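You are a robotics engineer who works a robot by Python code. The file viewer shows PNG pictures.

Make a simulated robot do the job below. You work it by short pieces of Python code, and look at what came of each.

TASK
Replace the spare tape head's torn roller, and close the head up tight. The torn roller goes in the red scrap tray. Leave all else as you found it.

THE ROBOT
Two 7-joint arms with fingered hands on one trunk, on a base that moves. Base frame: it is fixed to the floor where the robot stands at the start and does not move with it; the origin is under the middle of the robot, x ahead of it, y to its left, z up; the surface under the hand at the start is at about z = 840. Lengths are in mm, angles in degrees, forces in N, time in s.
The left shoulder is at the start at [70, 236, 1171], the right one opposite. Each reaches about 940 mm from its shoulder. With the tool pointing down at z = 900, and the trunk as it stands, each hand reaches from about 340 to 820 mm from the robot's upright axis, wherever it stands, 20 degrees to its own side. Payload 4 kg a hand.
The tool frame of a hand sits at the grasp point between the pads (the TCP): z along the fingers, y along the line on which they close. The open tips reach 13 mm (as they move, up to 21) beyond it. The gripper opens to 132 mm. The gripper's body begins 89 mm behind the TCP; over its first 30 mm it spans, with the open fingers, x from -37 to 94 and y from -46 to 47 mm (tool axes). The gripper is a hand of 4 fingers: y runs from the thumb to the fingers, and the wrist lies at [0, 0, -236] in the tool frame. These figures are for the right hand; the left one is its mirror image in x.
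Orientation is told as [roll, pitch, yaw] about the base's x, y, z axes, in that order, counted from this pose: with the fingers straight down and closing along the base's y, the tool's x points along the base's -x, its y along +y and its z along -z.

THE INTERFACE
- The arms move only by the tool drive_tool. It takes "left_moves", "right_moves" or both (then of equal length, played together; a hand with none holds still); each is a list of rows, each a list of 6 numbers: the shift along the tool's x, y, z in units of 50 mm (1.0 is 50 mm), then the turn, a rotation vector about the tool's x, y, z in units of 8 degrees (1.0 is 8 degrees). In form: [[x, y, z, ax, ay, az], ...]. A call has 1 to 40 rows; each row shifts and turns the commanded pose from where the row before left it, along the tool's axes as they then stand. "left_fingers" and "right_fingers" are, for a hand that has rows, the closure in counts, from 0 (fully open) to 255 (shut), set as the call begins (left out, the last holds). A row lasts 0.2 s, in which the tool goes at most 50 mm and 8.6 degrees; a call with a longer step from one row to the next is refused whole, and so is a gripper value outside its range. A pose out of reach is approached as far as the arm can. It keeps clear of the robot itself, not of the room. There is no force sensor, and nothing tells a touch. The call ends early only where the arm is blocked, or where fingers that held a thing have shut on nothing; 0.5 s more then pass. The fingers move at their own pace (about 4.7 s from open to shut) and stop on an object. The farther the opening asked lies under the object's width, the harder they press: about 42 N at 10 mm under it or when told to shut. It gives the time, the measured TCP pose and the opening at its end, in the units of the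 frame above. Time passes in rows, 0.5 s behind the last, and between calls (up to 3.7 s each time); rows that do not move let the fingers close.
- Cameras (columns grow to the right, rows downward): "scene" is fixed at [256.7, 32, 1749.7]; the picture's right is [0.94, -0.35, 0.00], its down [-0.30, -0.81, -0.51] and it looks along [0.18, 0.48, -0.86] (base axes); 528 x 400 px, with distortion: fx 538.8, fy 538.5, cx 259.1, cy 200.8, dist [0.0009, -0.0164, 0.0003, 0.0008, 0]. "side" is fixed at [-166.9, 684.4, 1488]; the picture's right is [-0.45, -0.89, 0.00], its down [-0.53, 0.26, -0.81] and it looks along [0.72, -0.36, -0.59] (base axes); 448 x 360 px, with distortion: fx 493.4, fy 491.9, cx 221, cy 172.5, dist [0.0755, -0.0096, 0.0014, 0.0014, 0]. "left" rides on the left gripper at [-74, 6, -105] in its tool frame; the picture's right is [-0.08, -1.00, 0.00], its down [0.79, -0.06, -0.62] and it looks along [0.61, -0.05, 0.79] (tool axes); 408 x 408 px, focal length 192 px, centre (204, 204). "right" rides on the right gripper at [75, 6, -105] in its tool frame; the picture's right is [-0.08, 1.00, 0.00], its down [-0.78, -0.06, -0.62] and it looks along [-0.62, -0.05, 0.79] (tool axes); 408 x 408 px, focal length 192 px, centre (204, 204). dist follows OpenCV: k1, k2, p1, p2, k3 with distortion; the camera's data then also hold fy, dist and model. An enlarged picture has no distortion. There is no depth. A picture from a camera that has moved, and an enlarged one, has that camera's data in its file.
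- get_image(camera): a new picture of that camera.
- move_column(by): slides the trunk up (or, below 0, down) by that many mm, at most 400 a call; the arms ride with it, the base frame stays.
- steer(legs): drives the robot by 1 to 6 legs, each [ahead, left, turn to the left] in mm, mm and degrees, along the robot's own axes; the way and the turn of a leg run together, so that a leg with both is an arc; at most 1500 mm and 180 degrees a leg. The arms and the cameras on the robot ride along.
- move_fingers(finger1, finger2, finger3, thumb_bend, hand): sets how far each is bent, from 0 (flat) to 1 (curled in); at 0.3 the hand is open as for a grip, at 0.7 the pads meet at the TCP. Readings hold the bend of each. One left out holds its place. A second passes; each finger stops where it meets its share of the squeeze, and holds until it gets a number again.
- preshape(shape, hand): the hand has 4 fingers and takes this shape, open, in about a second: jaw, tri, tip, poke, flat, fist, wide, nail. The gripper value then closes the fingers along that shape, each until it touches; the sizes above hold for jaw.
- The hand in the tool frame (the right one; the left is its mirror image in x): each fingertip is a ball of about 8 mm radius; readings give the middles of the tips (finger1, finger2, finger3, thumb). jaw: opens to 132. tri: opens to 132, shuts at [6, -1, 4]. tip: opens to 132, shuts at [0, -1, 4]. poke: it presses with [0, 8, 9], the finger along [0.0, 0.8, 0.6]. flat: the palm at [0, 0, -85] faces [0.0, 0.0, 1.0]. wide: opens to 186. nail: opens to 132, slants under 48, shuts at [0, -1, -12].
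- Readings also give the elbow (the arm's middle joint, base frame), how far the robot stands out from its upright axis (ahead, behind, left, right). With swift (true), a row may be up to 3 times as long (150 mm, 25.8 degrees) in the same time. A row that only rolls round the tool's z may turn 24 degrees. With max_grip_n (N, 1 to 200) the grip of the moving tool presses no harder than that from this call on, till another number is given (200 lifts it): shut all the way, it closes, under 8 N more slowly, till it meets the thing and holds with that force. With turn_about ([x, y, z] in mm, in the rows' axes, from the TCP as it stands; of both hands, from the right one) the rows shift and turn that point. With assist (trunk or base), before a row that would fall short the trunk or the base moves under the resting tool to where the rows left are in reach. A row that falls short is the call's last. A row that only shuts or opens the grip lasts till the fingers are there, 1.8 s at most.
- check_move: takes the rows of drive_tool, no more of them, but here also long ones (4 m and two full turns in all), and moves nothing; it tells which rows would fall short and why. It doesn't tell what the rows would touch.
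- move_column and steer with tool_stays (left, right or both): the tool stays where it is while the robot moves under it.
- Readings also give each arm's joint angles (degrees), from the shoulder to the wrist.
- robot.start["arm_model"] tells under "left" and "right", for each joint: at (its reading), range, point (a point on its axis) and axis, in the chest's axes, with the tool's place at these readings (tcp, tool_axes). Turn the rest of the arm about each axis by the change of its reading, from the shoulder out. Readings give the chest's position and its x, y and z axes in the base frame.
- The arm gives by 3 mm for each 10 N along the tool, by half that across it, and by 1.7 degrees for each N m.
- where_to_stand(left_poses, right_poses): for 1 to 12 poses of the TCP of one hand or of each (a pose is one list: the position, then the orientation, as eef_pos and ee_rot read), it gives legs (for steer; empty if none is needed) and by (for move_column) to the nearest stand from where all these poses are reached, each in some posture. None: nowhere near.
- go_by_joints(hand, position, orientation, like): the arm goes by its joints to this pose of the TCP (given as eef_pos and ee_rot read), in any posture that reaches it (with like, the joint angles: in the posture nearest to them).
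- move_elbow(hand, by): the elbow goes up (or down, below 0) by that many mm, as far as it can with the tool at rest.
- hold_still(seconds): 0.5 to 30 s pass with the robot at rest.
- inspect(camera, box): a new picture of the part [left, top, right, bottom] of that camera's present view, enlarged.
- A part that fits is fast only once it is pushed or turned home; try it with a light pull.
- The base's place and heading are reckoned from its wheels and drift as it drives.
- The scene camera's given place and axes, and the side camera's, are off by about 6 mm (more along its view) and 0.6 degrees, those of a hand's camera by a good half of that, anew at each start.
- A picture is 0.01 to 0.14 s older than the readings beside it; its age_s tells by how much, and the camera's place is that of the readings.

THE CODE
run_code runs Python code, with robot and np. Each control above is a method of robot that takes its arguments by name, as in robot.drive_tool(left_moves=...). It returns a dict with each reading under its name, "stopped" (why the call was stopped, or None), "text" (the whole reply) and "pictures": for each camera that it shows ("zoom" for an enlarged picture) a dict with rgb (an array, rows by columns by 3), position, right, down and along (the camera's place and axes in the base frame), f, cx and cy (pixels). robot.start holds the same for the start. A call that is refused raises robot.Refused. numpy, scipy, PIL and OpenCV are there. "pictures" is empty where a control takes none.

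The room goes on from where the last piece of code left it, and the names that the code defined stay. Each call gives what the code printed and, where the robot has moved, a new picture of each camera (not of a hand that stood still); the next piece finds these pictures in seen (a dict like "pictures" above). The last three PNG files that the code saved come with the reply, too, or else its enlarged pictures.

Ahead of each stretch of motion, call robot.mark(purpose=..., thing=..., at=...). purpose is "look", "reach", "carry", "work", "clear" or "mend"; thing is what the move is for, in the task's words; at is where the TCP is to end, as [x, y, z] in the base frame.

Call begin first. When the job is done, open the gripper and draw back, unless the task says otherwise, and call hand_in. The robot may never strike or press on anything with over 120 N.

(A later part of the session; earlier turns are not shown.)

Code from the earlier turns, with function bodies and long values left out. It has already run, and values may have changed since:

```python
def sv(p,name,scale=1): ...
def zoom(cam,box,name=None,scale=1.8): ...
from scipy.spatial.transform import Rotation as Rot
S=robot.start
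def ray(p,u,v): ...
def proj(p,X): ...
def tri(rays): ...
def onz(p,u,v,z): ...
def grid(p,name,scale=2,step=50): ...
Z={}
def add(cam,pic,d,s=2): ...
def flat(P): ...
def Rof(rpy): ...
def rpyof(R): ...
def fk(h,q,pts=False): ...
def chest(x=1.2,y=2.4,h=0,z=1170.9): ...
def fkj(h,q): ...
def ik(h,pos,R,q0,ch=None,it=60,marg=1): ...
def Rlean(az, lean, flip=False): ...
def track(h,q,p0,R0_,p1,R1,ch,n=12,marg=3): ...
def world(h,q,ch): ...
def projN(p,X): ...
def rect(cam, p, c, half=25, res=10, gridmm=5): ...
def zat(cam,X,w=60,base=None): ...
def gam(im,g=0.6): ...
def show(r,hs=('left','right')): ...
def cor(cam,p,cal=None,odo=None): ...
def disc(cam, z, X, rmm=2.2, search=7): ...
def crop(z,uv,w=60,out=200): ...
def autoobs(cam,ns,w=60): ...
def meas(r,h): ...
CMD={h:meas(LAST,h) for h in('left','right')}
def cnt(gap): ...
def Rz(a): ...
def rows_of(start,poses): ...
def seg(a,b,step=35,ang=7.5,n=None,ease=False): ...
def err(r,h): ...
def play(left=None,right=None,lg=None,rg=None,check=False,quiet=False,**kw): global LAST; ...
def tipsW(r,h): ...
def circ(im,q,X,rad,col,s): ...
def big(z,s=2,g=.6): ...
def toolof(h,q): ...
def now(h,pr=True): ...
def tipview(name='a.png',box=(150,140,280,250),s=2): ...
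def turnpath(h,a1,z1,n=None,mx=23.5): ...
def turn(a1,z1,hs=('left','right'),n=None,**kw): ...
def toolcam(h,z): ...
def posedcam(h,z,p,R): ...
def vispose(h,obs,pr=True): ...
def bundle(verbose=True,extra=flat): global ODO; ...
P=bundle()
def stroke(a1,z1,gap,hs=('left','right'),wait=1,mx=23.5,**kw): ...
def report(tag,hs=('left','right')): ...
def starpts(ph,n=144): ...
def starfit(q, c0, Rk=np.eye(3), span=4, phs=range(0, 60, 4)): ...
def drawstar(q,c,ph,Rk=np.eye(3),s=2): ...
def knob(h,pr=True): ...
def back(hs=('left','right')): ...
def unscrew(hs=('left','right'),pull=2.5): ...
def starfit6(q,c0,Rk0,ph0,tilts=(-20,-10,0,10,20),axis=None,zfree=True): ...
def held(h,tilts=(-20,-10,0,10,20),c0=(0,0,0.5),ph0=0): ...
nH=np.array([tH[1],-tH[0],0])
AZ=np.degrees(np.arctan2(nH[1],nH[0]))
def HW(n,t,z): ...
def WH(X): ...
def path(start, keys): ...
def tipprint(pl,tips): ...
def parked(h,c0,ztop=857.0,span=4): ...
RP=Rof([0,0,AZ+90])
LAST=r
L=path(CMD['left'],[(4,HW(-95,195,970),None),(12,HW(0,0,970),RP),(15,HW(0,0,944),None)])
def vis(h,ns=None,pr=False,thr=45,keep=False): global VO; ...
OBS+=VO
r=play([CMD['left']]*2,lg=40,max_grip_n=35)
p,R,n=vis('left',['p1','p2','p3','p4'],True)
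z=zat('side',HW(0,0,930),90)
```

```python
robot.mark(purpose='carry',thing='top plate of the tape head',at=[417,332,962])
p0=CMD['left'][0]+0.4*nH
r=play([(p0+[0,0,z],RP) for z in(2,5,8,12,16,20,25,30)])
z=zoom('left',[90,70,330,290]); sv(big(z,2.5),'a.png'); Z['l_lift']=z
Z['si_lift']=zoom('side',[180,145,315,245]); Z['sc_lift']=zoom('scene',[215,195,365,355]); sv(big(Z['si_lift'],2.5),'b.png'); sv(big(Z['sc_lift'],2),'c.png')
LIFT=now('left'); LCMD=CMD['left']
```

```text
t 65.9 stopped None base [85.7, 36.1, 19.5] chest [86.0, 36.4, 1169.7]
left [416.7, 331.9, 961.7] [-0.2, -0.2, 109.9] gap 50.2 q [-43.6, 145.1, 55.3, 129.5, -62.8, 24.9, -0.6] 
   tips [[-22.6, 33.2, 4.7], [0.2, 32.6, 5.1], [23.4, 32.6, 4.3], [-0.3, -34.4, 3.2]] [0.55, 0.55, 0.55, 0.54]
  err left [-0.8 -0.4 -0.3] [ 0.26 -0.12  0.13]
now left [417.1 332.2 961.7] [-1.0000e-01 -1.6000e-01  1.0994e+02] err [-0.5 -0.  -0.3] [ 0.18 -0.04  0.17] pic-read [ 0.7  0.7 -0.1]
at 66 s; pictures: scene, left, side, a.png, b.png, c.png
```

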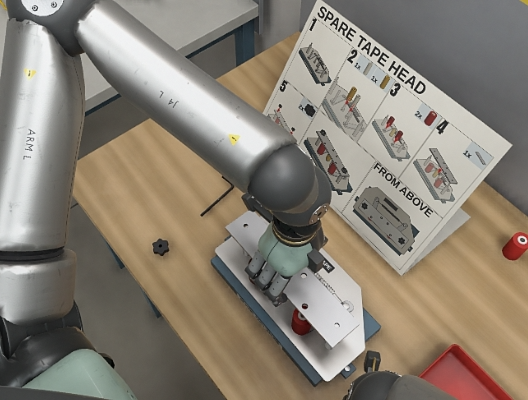

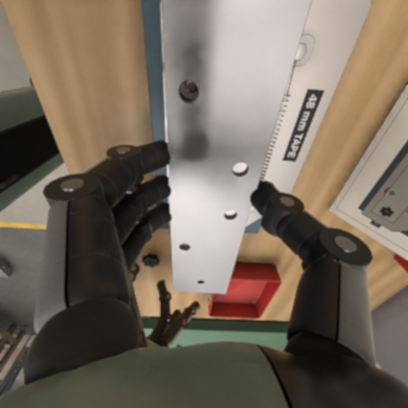

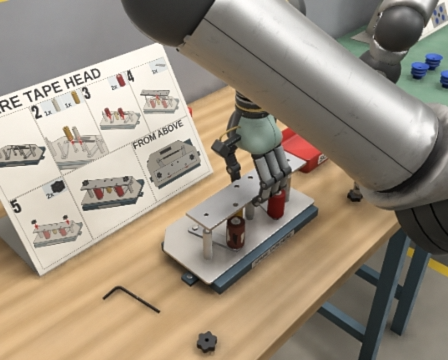

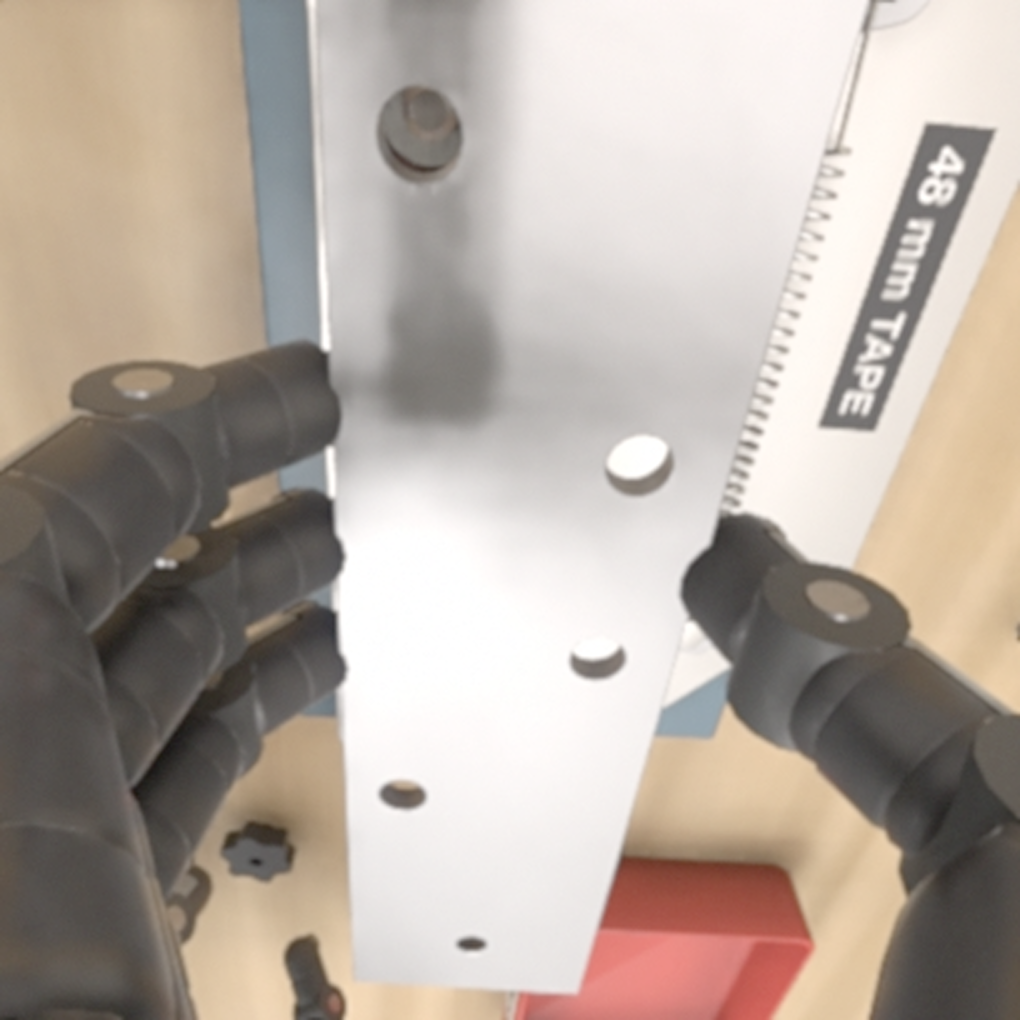

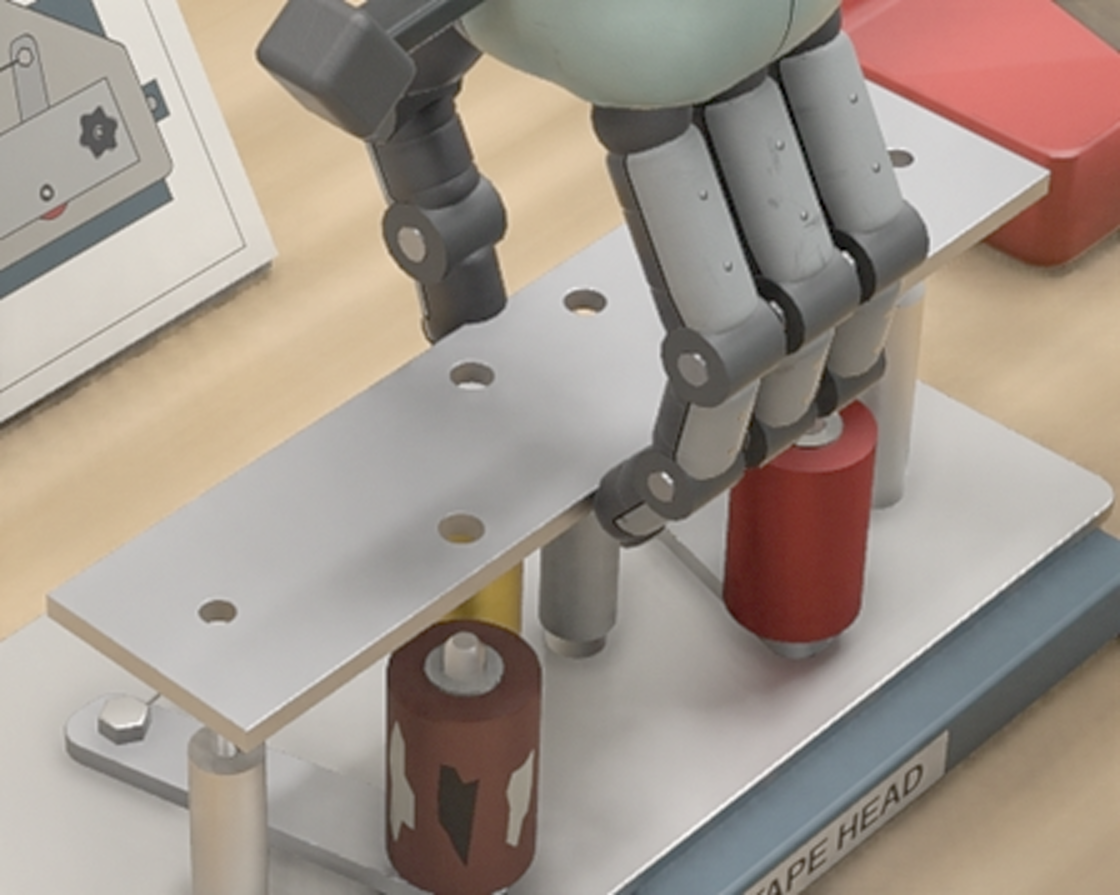

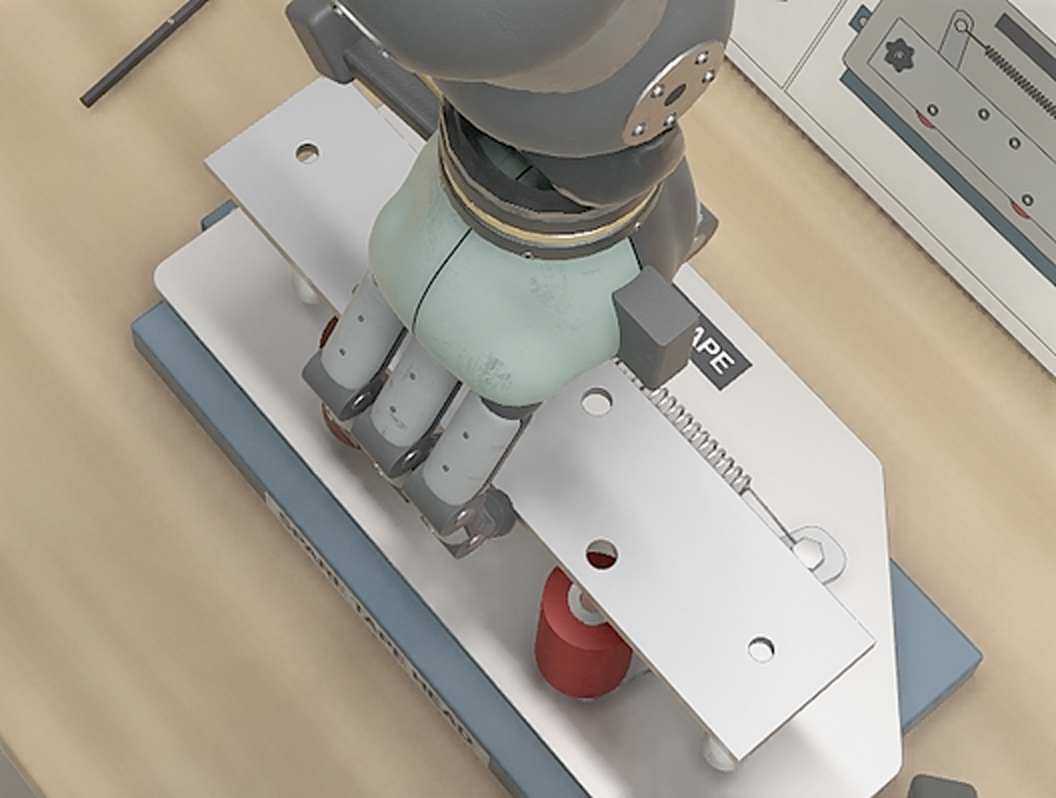

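```python
LEAN=34.5
PIN=np.array([0,-0.6,3.8])
def pinch(X,R): return (np.array(X,float)-R@PIN,R)
RA=Rlean(118,LEAN,True); RT=Rlean(55,LEAN,True); RN=Rlean(30,LEAN,True)
print(rpyof(RA),rpyof(RN))
ZG=911.
gA=pinch(np.r_[P['p1'][:2],ZG],RA)
HOLD=HW(-15,290,985)
L=path(CMD['left'],[(2,HW(0,15,978),None),(10,HOLD,RP)])
Rr=path(CMD['right'],[(4,HW(-75,-205,985),None),(13,gA[0]+[0,0,62],RA),(15,gA[0]+[0,0,42],None)])
print(np.degrees(np.linalg.norm(Rot.from_matrix(CMD['right'][1].T@RA).as_rotvec())))
TRAY=np.array([620,68,885.])
more=seg(Rr[-1],gA,n=1)+seg(gA,(gA[0]+[0,0,85],RA),n=1)
more+=seg(more[-1],pinch(TRAY,RT),n=4); more+=seg(more[-1],pinch([840,281,920],RN),n=4);more+=seg(more[-1],pinch([840,281,880],RN),n=1); more+=seg(more[-1],pinch([620,120,990],RT),n=4); more+=seg(more[-1],(gA[0]+[0,0,85],RA),n=4)
play(L,Rr+more,check=True)
ch=chest(86,36.5,19.5,1170); q=np.array(LAST['right_joint angles'])
for p_,R_ in Rr+more:
    q,e=ik('right',p_,R_,q,ch); ps=world('right',q,ch)[2]; print(WH(p_).round(0),q.round(0),round(e,1),'wrist',WH(ps[5]).round(0),'elbow',WH(ps[3]).round(0))
# sheet corners
sc=seen['scene']; si=S['pictures']['side']
print('sheet top right',WH(tri([ray(cor('scene',sc),513,147),ray(cor('side',si),162,42)])[0]),'bottom right',WH(onz(cor('scene',sc),402,276,842)),'foot',WH(onz(cor('scene',sc),471,216,842)),'bl',WH(onz(cor('scene',sc),255,133,842)))
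print('tray',[WH(onz(cor('right',Z['r_tray']),u/2,v/2,875)).round(0) for u,v in [(57,315),(408,186),(490,388),(180,480)]],[WH(onz(cor('right',Z['r_tray']),u/2,v/2,842)).round(0) for u,v in [(74,256),(396,141)]])
```

```text
[  0.   34.5 -62. ] [   0.    34.5 -150. ]
66.7101434224303
every row is in reach
left fingertips at the last pose, as now bent (base frame): [[265.0, 609.0, 981.0], [273.0, 587.0, 981.0], [281.0, 566.0, 981.0], [336.0, 610.0, 983.0]]
right fingertips at the last pose, as now bent (base frame): [[465.0, 436.0, 1021.0], [408.0, 393.0, 996.0], [485.0, 402.0, 997.0], [354.0, 364.0, 998.0]]
[ -80. -228.  903.] [ 137.   12. -127.  138.  -40.   14. -108.] 0.0 wrist [ -83. -239. 1139.] elbow [ -96. -456. 1408.]
[ -78. -222.  937.] [ 141.   16. -125.  139.  -39.   17. -112.] 0.0 wrist [ -85. -244. 1172.] elbow [-118. -479. 1424.]
[ -77. -214.  970.] [ 145.   20. -123.  139.  -38.   22. -116.] 0.0 wrist [ -85. -247. 1204.] elbow [-139. -500. 1435.]
[ -75. -205.  985.] [ 146.   22. -122.  139.  -37.   23. -121.] 0.0 wrist [ -85. -249. 1217.] elbow [-147. -511. 1436.]
[ -71. -189.  985.] [ 145.   22. -122.  138.  -35.   21. -125.] 0.0 wrist [ -81. -244. 1214.] elbow [-140. -510. 1431.]
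[ -65. -161.  985.] [ 142.   20. -121.  135.  -33.   19. -128.] 0.0 wrist [ -74. -227. 1211.] elbow [-129. -497. 1427.]
[ -57. -125.  984.] [ 140.   16. -120.  131.  -31.   18. -132.] 0.0 wrist [ -65. -202. 1207.] elbow [-114. -476. 1421.]
[-48. -85. 983.] [ 137.   12. -118.  126.  -29.   17. -135.] 0.0 wrist [ -53. -173. 1203.] elbow [-100. -452. 1413.]
[-39. -45. 983.] [ 134.    8. -118.  120.  -27.   17. -139.] 0.0 wrist [ -41. -142. 1198.] elbow [ -87. -426. 1403.]
[-30.  -7. 981.] [ 132.    4. -117.  115.  -25.   17. -143.] 0.0 wrist [ -28. -114. 1192.] elbow [ -77. -403. 1392.]
[-23.  24. 980.] [ 129.    1. -117.  110.  -22.   18. -148.] 0.0 wrist [ -16.  -92. 1185.] elbow [ -68. -384. 1381.]
[-18.  46. 978.] [ 127.   -1. -118.  107.  -19.   18. -153.] 0.0 wrist [  -5.  -79. 1178.] elbow [ -61. -374. 1370.]
[-16.  54. 976.] [ 126.   -0. -119.  105.  -17.   19. -158.] 0.0 wrist [   3.  -79. 1171.] elbow [ -55. -375. 1362.]
[-16.  54. 966.] [ 125.   -1. -119.  105.  -16.   18. -159.] 0.0 wrist [   3.  -79. 1160.] elbow [ -52. -373. 1356.]
[-16.  54. 956.] [ 124.   -1. -120.  105.  -16.   17. -159.] 0.0 wrist [   3.  -79. 1151.] elbow [ -49. -370. 1351.]
[-16.  54. 914.] [ 120.   -3. -123.  105.  -15.   13. -162.] 0.0 wrist [   3.  -79. 1109.] elbow [ -37. -360. 1327.]
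[-16.  54. 999.] [ 128.    0. -117.  105.  -17.   21. -157.] 0.0 wrist [   3.  -79. 1194.] elbow [ -63. -380. 1373.]
[ 13. -39. 971.] [ 129.   13. -123.  119.  -20.    8. -151.] 0.0 wrist [  -5. -172. 1166.] elbow [ -66. -456. 1372.]
[  42. -132.  944.] [ 129.   24. -130.  127.  -22.   -2. -147.] 0.0 wrist [ -11. -255. 1138.] elbow [ -79. -523. 1361.]
[  71. -225.  916.] [ 129.   34. -138.  132.  -25.  -11. -145.] 0.0 wrist [ -13. -329. 1111.] elbow [-101. -583. 1342.]
[ 101. -318.  888.] [ 129.   44. -146.  131.  -26.  -17. -143.] 0.0 wrist [  -9. -395. 1083.] elbow [-127. -633. 1316.]
[ 170. -287.  897.] [ 125.   33. -140.  119.  -29.  -13. -132.] 0.0 wrist [  53. -351. 1092.] elbow [ -85. -576. 1326.]
[ 240. -255.  906.] [ 121.   23. -136.  104.  -32.   -8. -124.] 0.0 wrist [ 116. -307. 1100.] elbow [ -53. -519. 1322.]
[ 309. -223.  914.] [ 117.   13. -134.   86.  -36.   -1. -120.] 0.0 wrist [ 181. -261. 1109.] elbow [ -28. -459. 1305.]
[ 379. -192.  923.] [ 110.    1. -133.   62.  -40.    8. -119.] 0.1 wrist [ 247. -215. 1118.] elbow [ -12. -386. 1271.]
[ 379. -192.  883.] [ 106.   -0. -135.   61.  -37.    5. -119.] 0.0 wrist [ 247. -215. 1078.] elbow [  -6. -383. 1247.]
[ 314. -211.  911.] [ 115.   11. -133.   84.  -36.   -1. -119.] 0.0 wrist [ 185. -249. 1105.] elbow [ -25. -448. 1300.]
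[ 249. -231.  938.] [ 123.   20. -133.  102.  -35.   -4. -122.] 0.0 wrist [ 125. -282. 1133.] elbow [ -55. -501. 1337.]
[ 183. -250.  966.] [ 131.   28. -134.  116.  -35.   -5. -125.] 0.0 wrist [  66. -315. 1160.] elbow [ -94. -550. 1362.]
[ 118. -269.  993.] [ 140.   37. -135.  129.  -36.   -3. -129.] 0.0 wrist [   9. -347. 1188.] elbow [-142. -598. 1376.]
[  85. -189.  995.] [ 137.   31. -130.  128.  -31.    0. -135.] 0.0 wrist [   0. -292. 1189.] elbow [-118. -561. 1383.]
[  51. -108.  996.] [ 133.   22. -124.  124.  -26.    5. -142.] 0.0 wrist [  -2. -231. 1191.] elbow [ -93. -513. 1384.]
[ 18. -27. 998.] [ 130.   12. -120.  116.  -22.   12. -150.] 0.0 wrist [  -0. -160. 1192.] elbow [ -72. -453. 1380.]
[-16.  54. 999.] [ 127.    1. -116.  105.  -19.   21. -158.] 0.0 wrist [   3.  -79. 1194.] elbow [ -60. -383. 1369.]
sheet top right [ 337.65229665  -98.57918871 1103.90792858] bottom right [191.02683329 -95.92770191 842.        ] foot [383.33759695 -94.46496741 842.        ] bl [191.03737113 321.53109706 842.        ]
tray [array([  42., -394.,  875.]), array([  41., -235.,  875.]), array([ 159., -236.,  875.]), array([ 159., -395.,  875.])] [array([  37., -388.,  842.]), array([  40., -236.,  842.])]
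at 66 s; pictures: scene, side
```

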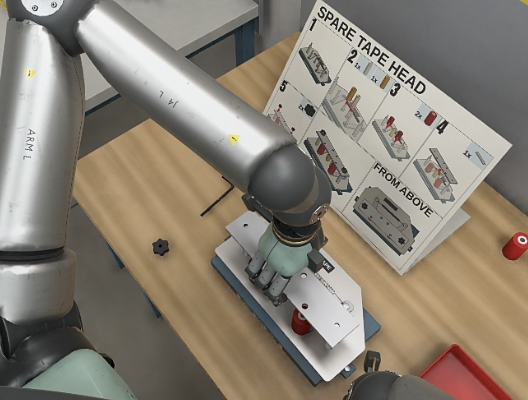

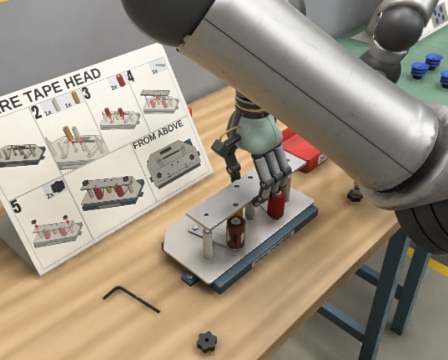

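```python
CMD['right']=(CMD['right'][0]+[-0.4,0.4,1.2],CMD['right'][1])
Rr=path(CMD['right'],[(4,HW(-75,-205,985),None),(13,gA[0]+[0,0,62],RA),(15,gA[0]+[0,0,38],None)])
robot.mark(purpose='reach',thing='torn roller',at=[float(v) for v in gA[0].round(0)])
r=play(L,Rr,rg=46)
p,R,n=vis('right',['p1','p2','p3','p4','kL'],True,thr=15); print(WH(p),n,[o[2] for o in VO]); print('pinch',(p+R@PIN-P['p1']).round(1))
sv(np.hstack([crop(o[1],o[3:5],100) for o in VO]),'b.png')
z=zoom('right',[110,90,320,300]); sv(big(z,2.5),'a.png')
```

```text
t 69.4 stopped None base [85.7, 36.1, 19.5] chest [86.2, 38.7, 1171.5]
left [305.3, 599.9, 984.8] [-0.1, -0.1, 109.9] gap 50.2 q [-4.3, 125.0, 1.7, 119.3, -68.4, 27.9, -52.9] 
   tips [[-22.6, 33.2, 4.7], [0.2, 32.6, 5.1], [23.4, 32.6, 4.3], [-0.3, -34.4, 3.2]] [0.55, 0.55, 0.55, 0.54]
right [381.9, 374.9, 952.1] [-0.2, 34.2, -62.2] gap 45.7 q [124.3, -1.0, -120.3, 106.6, -16.0, 15.6, -158.9] 
   tips [[22.7, 100.6, -9.2], [-0.7, 29.9, 5.0], [-22.7, 102.3, -12.1], [-0.1, -32.1, 3.1]] [0.02, 0.56, 0.02, 0.56]
  err left [ 0.6  0.6 -0.2] [ 0.13 -0.06  0.13]
  err right [-1.8 -1.9 -0. ] [-0.34  0.01 -0.09]
vis right [383.  375.8 951.9] [ -0.17  34.01 -62.36] vis-read [ 0.16  0.39 -0.13 -0.12  0.01 -0.11] vis-cmd [-0.6 -1.  -0.2] res [ 0.2 -0.1 -0.1 -0.5 -0.   0.6  0.   0.1]
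[-16.92451353  53.14238807 951.94225706] 4 ['p1', 'p3', 'p4', 'kL']
pinch [-0.6 -1.  17.1]
at 69 s; pictures: scene, right, left, side, b.png, a.png
```

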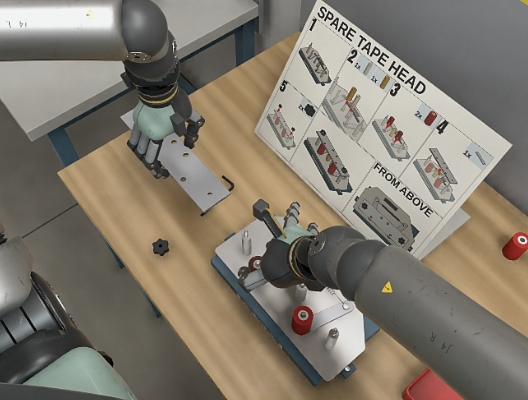

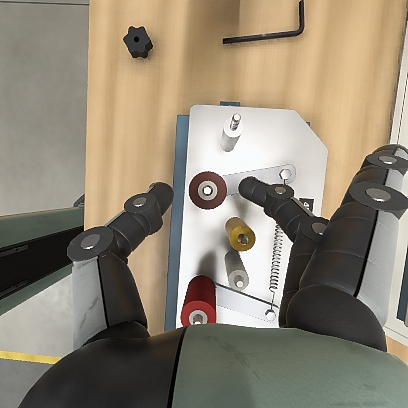

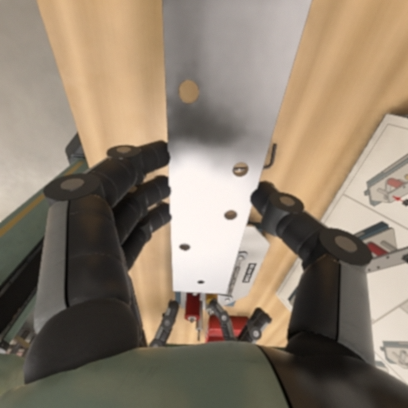

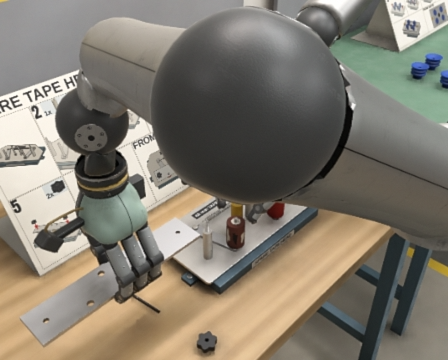

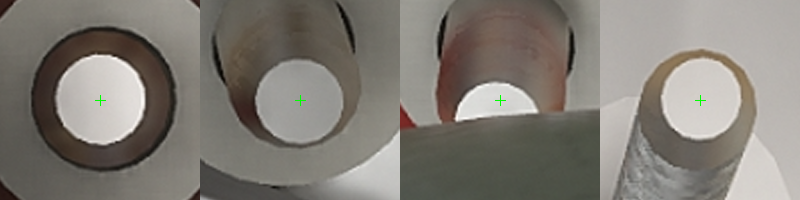

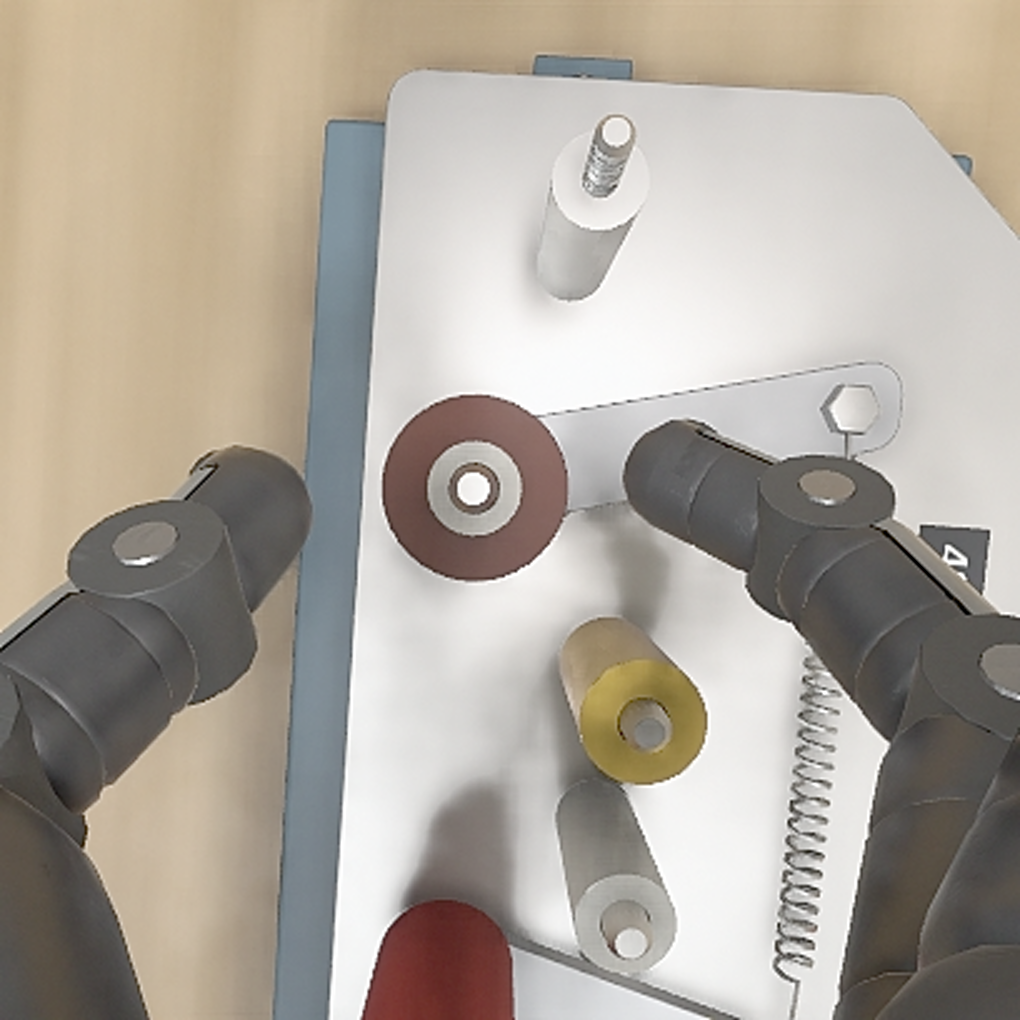

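```python
Z['r_over']=z; OVER=(p,R); OBS+=[o for o in VO if o[2] in('p1','p3','kL')]
CMD['right']=(CMD['right'][0]+[-0.5,-0.8,0],CMD['right'][1])
r=play(None,seg(CMD['right'],gA,n=4,ease=True),quiet=True)
p,R,n=vis('right',['p1','kL'],True,thr=15); print('pinch',(p+R@PIN-P['p1']).round(1), 'axis in tool',(R.T@(np.r_[P['p1'][:2],(p+R@PIN)[2]]-p)).round(1))
z=zoom('right',[130,110,290,270]); sv(big(z,2),'a.png')
```

```text
vis right [383.5 377.6 913.7] [ -0.21  34.12 -62.35] vis-read [ 0.1   0.75 -0.51 -0.01  0.   -0.01] vis-cmd [-0.2  0.8 -0.5] res [ 0. -0.  0.  0.]
pinch [ -0.2   0.8 -21.2] axis in tool [-0.6 -0.8  3.4]
at 70 s; pictures: scene, right, side, a.png
```

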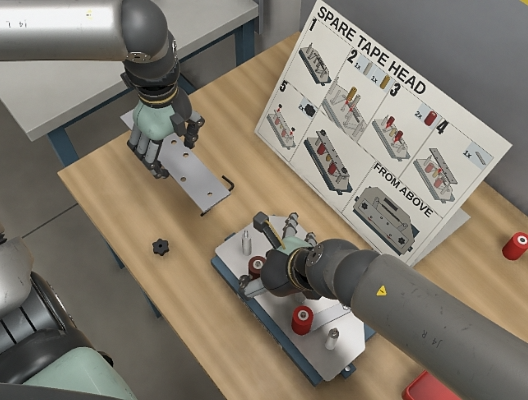

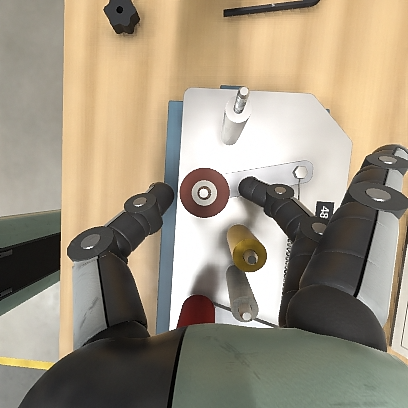

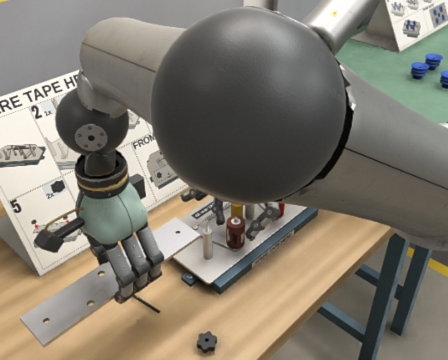

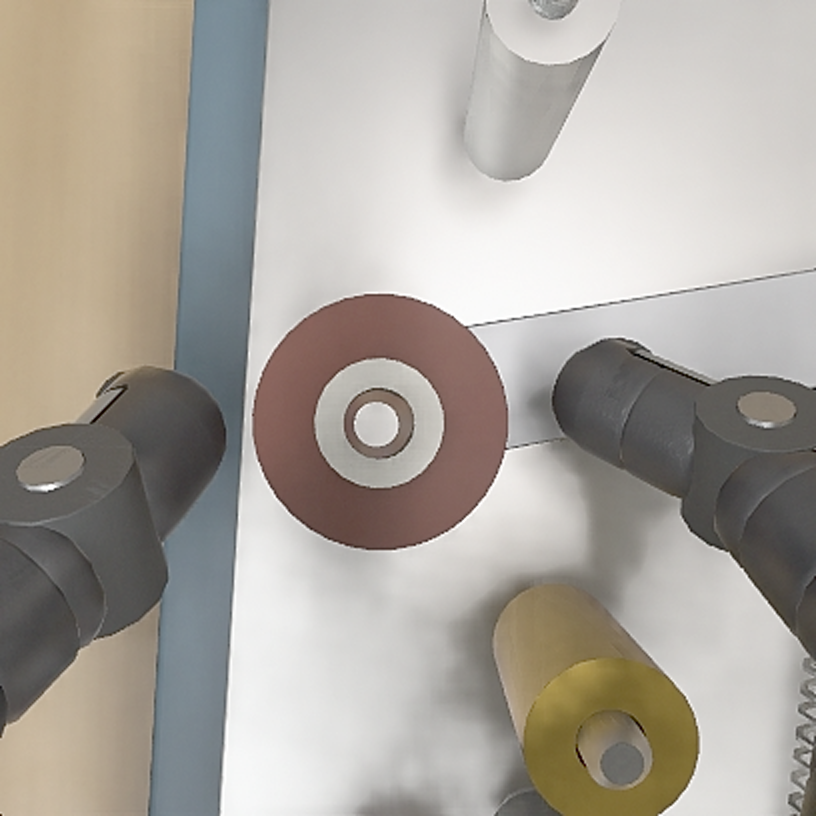

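```python
r=play(None,[CMD['right']]*2,rg=16,max_grip_n=20)
p,R,n=vis('right',['p1','kL'],True,thr=15); print('axis in tool',(R.T@(np.r_[P['p1'][:2],(p+R@PIN)[2]]-p)).round(1))
z=zoom('right',[130,110,290,270]); sv(big(z,2),'a.png'); Z['r_torn']=z; TORN=(p,R)
z=zat('side',P['p1']-[0,0,30],70); sv(big(z,2),'b.png')
```

```text
t 72.0 stopped None base [85.7, 36.1, 19.5] chest [86.1, 38.7, 1171.5]
right [382.5, 375.8, 913.9] [-0.2, 34.2, -62.3] gap 27.0 q [120.3, -2.8, -122.8, 105.6, -15.0, 12.2, -161.2] 
   tips [[22.5, 90.5, -2.2], [0.7, 20.4, 4.3], [-23.1, 87.4, -2.1], [-0.7, -23.2, 3.1]] [0.14, 0.63, 0.17, 0.61]
  err right [-1.2 -1.  -0.2] [-0.34  0.01 -0.19]
vis right [383.4 377.1 913.6] [ -0.2   34.11 -62.36] vis-read [ 0.13  0.74 -0.51 -0.01  0.   -0.01] vis-cmd [-0.2  0.3 -0.6] res [ 0. -0.  0.  0.]
axis in tool [-0.3 -0.5  3.6]
at 72 s; pictures: scene, right, side, a.png, b.png
```

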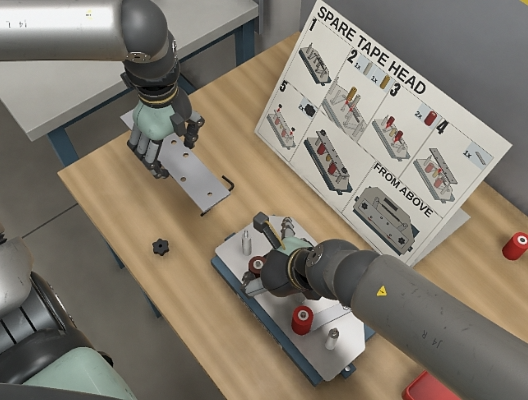

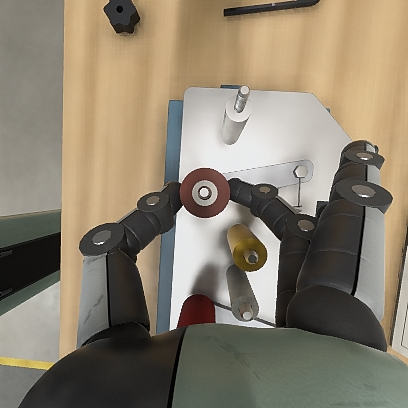

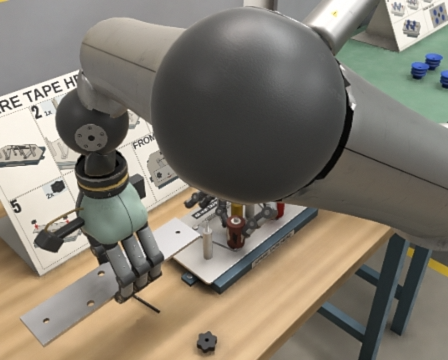

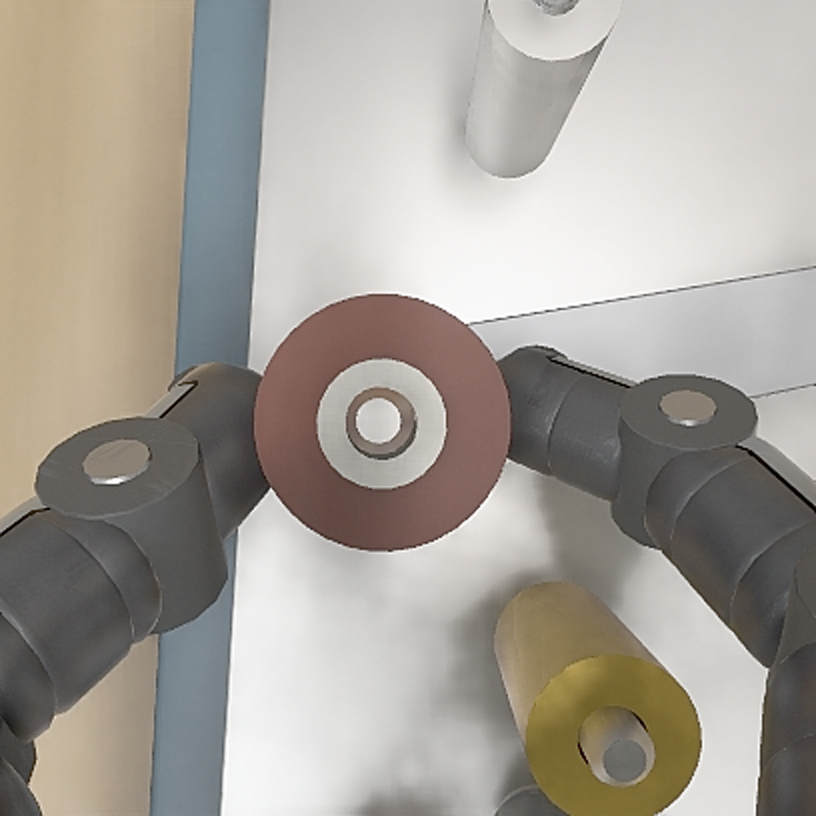

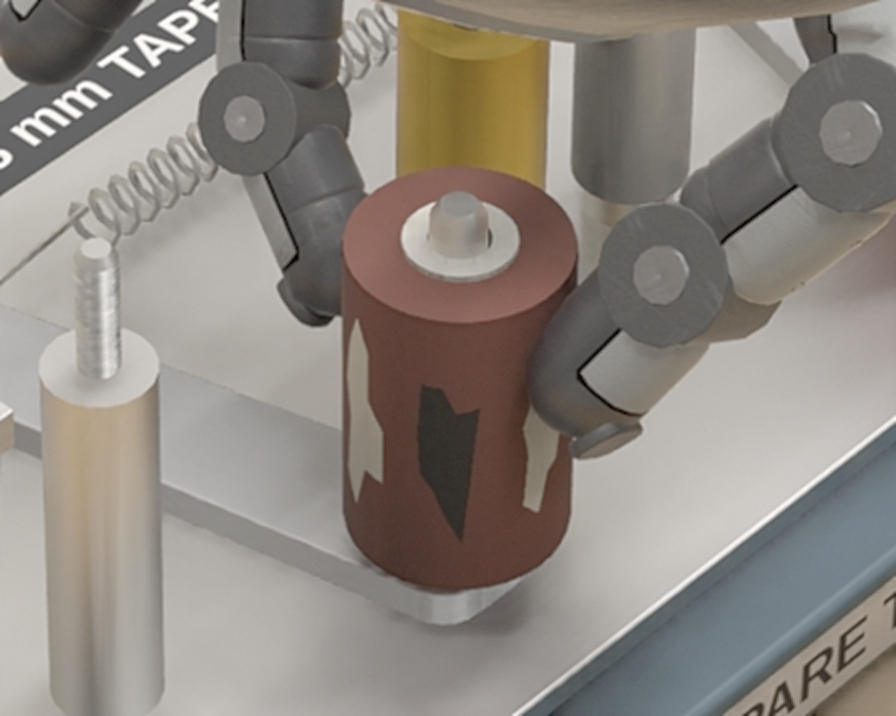

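```python
Z['si_torn_on']=z
robot.mark(purpose='carry',thing='torn roller',at=[384,377,982])
p0=CMD['right'][0]
r=play(None,[(p0+[0,0,z],RA) for z in(3,9,18,29,40,51,61,68)])
p,R,n=vis('right',['p2','p3','p4','kL'],True,thr=12); print('axis in tool',(R.T@(np.r_[P['p1'][:2],(p+R@PIN)[2]]-p)).round(1))
z=zoom('right',[170,155,240,225]); sv(big(z,2),'a.png'); Z['r_torn_up']=z
z=zat('side',P['p1']-[0,0,0],70); z2=zat('scene',P['p1']+[0,0,10],60); sv(big(z,2),'b.png'); sv(big(z2,2),'c.png')
```

```text
t 74.0 stopped None base [85.7, 36.1, 19.5] chest [86.0, 38.7, 1171.5]
right [383.2, 378.5, 982.4] [-0.2, 34.1, -61.8] gap 27.0 q [126.7, 0.4, -117.8, 106.0, -17.6, 19.3, -158.0] 
   tips [[22.8, 88.5, -1.2], [0.7, 20.4, 4.3], [-22.8, 79.0, 2.7], [-0.7, -23.2, 3.1]] [0.15, 0.63, 0.25, 0.61]
  err right [-0.5  1.7  0.3] [-0.43 -0.04  0.31]
vis right [383.7 377.7 981.8] [ -0.15  34.12 -61.96] vis-read [-0.09 -0.54 -1.05  0.04  0.01 -0.08] vis-cmd [ 0.   0.9 -0.3] res [ 0.   0.1 -0.   0.   0.  -0.1  0.  -0. ]
axis in tool [-0.6 -1.   3.4]
at 74 s; pictures: scene, right, side, a.png, b.png, c.png
```

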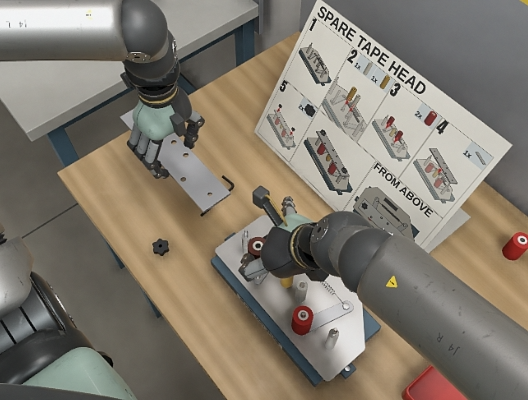

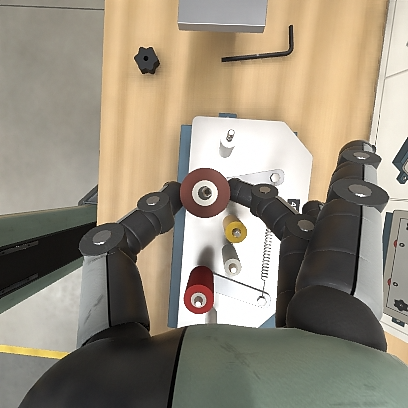

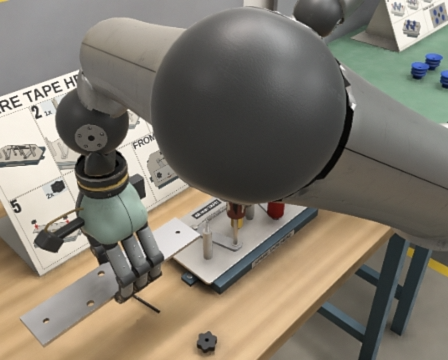

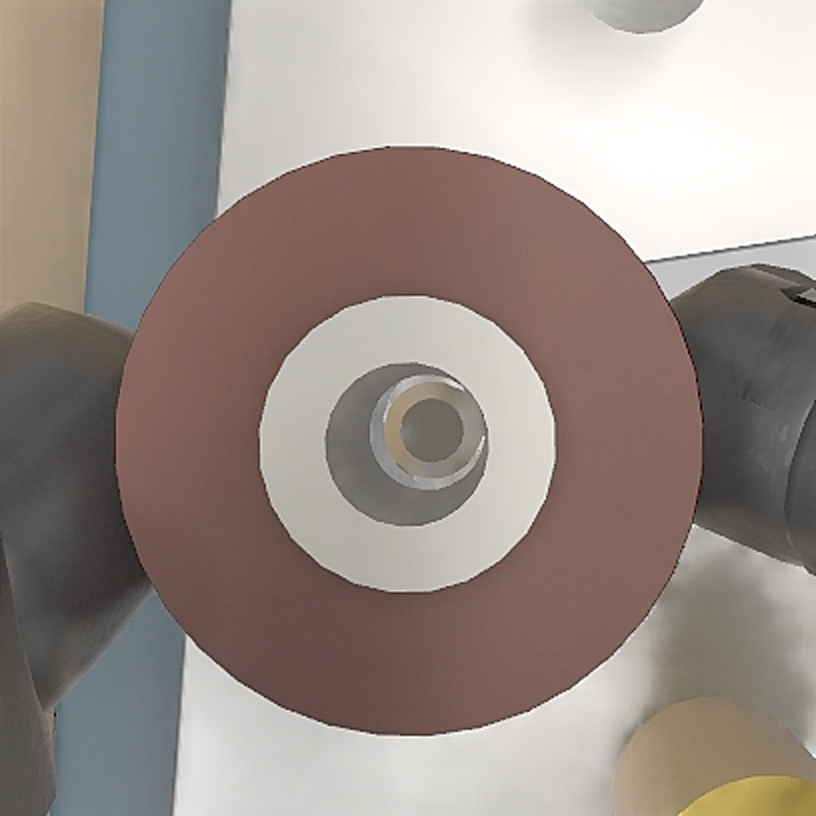

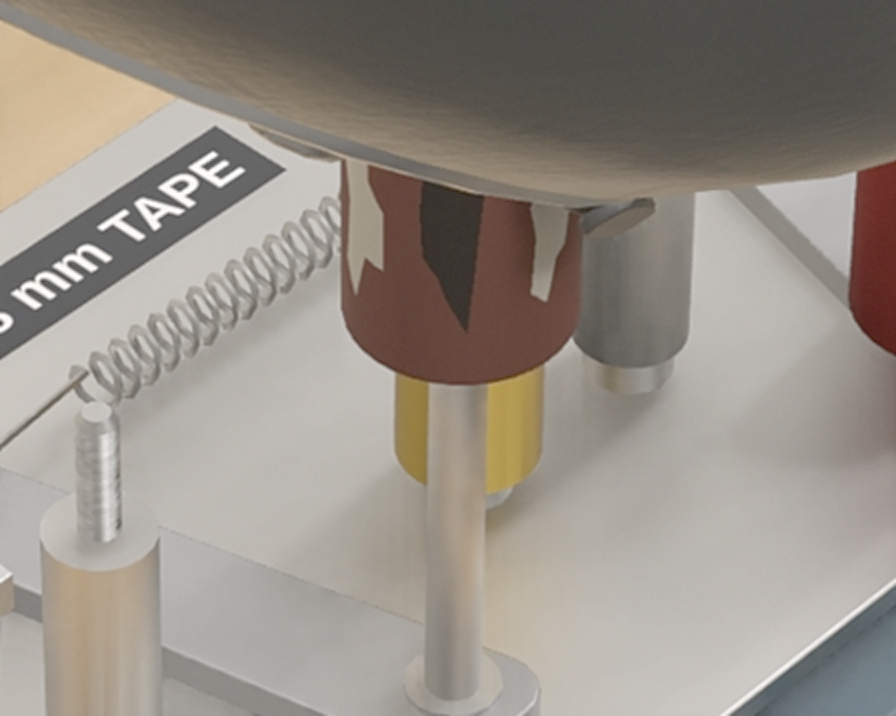

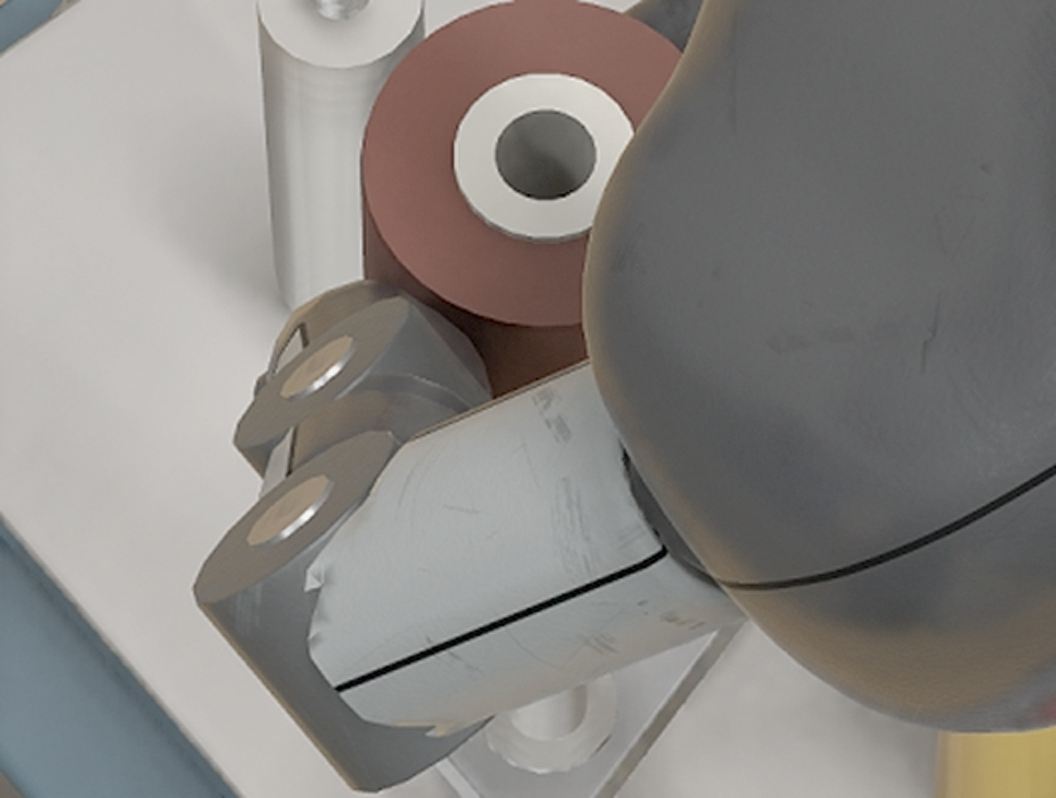

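```python
TR=HW(89,-282,881.5)
Rr=path(CMD['right'],[(2,pinch(HW(-10,40,1000),RA)[0],None),(7,pinch(HW(55,-160,1000),RA)[0],None),(11,pinch(TR+[0,0,50],RT)[0],RT),(15,pinch(TR,RT)[0],None)])
tipprint(Rr,[PIN+RA.T@[0,0,-37],[-23,80,4]])
play(None,Rr,check=True)
robot.mark(purpose='carry',thing='torn roller',at=[float(v) for v in Rr[-1][0].round(0)])
r=play(None,Rr); now('right')
z=zoom('right',[60,60,408,330]); sv(big(z,2),'a.png')
z=zat('side',TR,100); sv(big(z,2),'b.png')
```

```text
[-14.  49. 993.] [-15.  51. 952.] | [ 67.  36. 976.]
[  -9.   38. 1003.] [-10.  40. 963.] | [ 70.  17. 987.]
[-1.000e+00  1.500e+01  1.003e+03] [ -1.  17. 963.] | [ 76. -14. 987.]
[  13.  -25. 1003.] [ 13. -22. 963.] | [ 86. -61. 987.]
[  28.  -73. 1003.] [ 29. -70. 963.] | [  98. -116.  987.]
[  44. -121. 1003.] [  44. -119.  963.] | [ 108. -171.  987.]
[  56. -162. 1003.] [  57. -160.  963.] | [ 115. -218.  987.]
[  66. -200.  995.] [  67. -198.  955.] | [ 120. -262.  979.]
[  77. -240.  976.] [  78. -238.  936.] | [ 123. -307.  960.]
[  84. -271.  953.] [  86. -269.  913.] | [ 124. -343.  937.]
[  88. -284.  935.] [  89. -282.  894.] | [ 120. -359.  918.]
[  88. -284.  919.] [  89. -282.  879.] | [ 120. -359.  902.]
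[  88. -284.  902.] [  89. -282.  862.] | [ 120. -359.  886.]
[  88. -284.  890.] [  89. -282.  850.] | [ 120. -359.  873.]
[  88. -284.  885.] [  89. -282.  844.] | [ 120. -359.  868.]
every row is in reach
right fingertips at the last pose, as now bent (base frame): [[679.0, 59.0, 900.0], [614.0, 85.0, 882.0], [650.0, 35.0, 870.0], [578.0, 109.0, 883.0]]
Traceback (most recent call last):
  File "code44", line 7, in <module>
    r=play(None,Rr); now('right')
  File "code16", line 33, in play
    r=robot.drive_tool(**a,**kw); LAST=r
Refused: row 5 steps farther than a row can; nothing moved
at 74 s; pictures: scene, side
```

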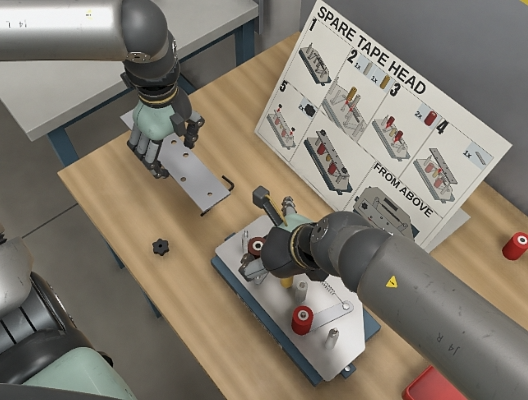

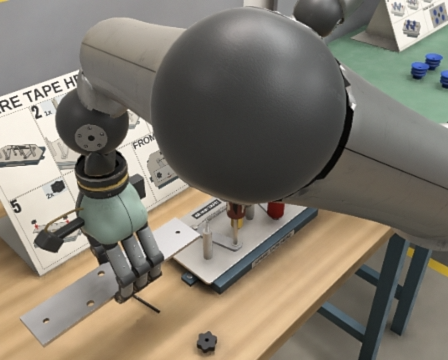

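```python
Rr=path(CMD['right'],[(2,pinch(HW(-10,40,1000),RA)[0],None),(8,pinch(HW(55,-160,1000),RA)[0],None),(12,pinch(TR+[0,0,50],RT)[0],RT),(16,pinch(TR,RT)[0],None)])
print(np.linalg.norm(np.array(rows_of(CMD['right'],Rr))[:,:3],axis=1).max())
r=play(None,Rr); now('right')
z=zoom('right',[60,60,408,330]); sv(big(z,2),'a.png')
z=zat('scene',TR,100); sv(big(z,2),'b.png')
```

```text
0.9070085563130043
t 77.6 stopped None base [85.7, 36.1, 19.5] chest [85.4, 37.5, 1170.8]
right [595.1, 93.8, 885.3] [-0.1, 34.2, -124.8] gap 27.0 q [114.5, 48.1, -124.4, 132.8, -42.1, -21.9, -140.2] 
   tips [[22.8, 88.5, -1.2], [0.7, 20.4, 4.3], [-22.8, 79.0, 2.7], [-0.7, -23.2, 3.1]] [0.15, 0.63, 0.25, 0.61]
  err right [-0.2 -0.3  0.7] [-0.2   0.24  0.26]
now right [596.   94.5 885. ] [-6.0000e-02  3.4190e+01 -1.2492e+02] err [0.7 0.3 0.4] [-0.23  0.22  0.11] pic-read [ 1.8  1.3 -0.6]
at 78 s; pictures: scene, right, side, a.png, b.png
```

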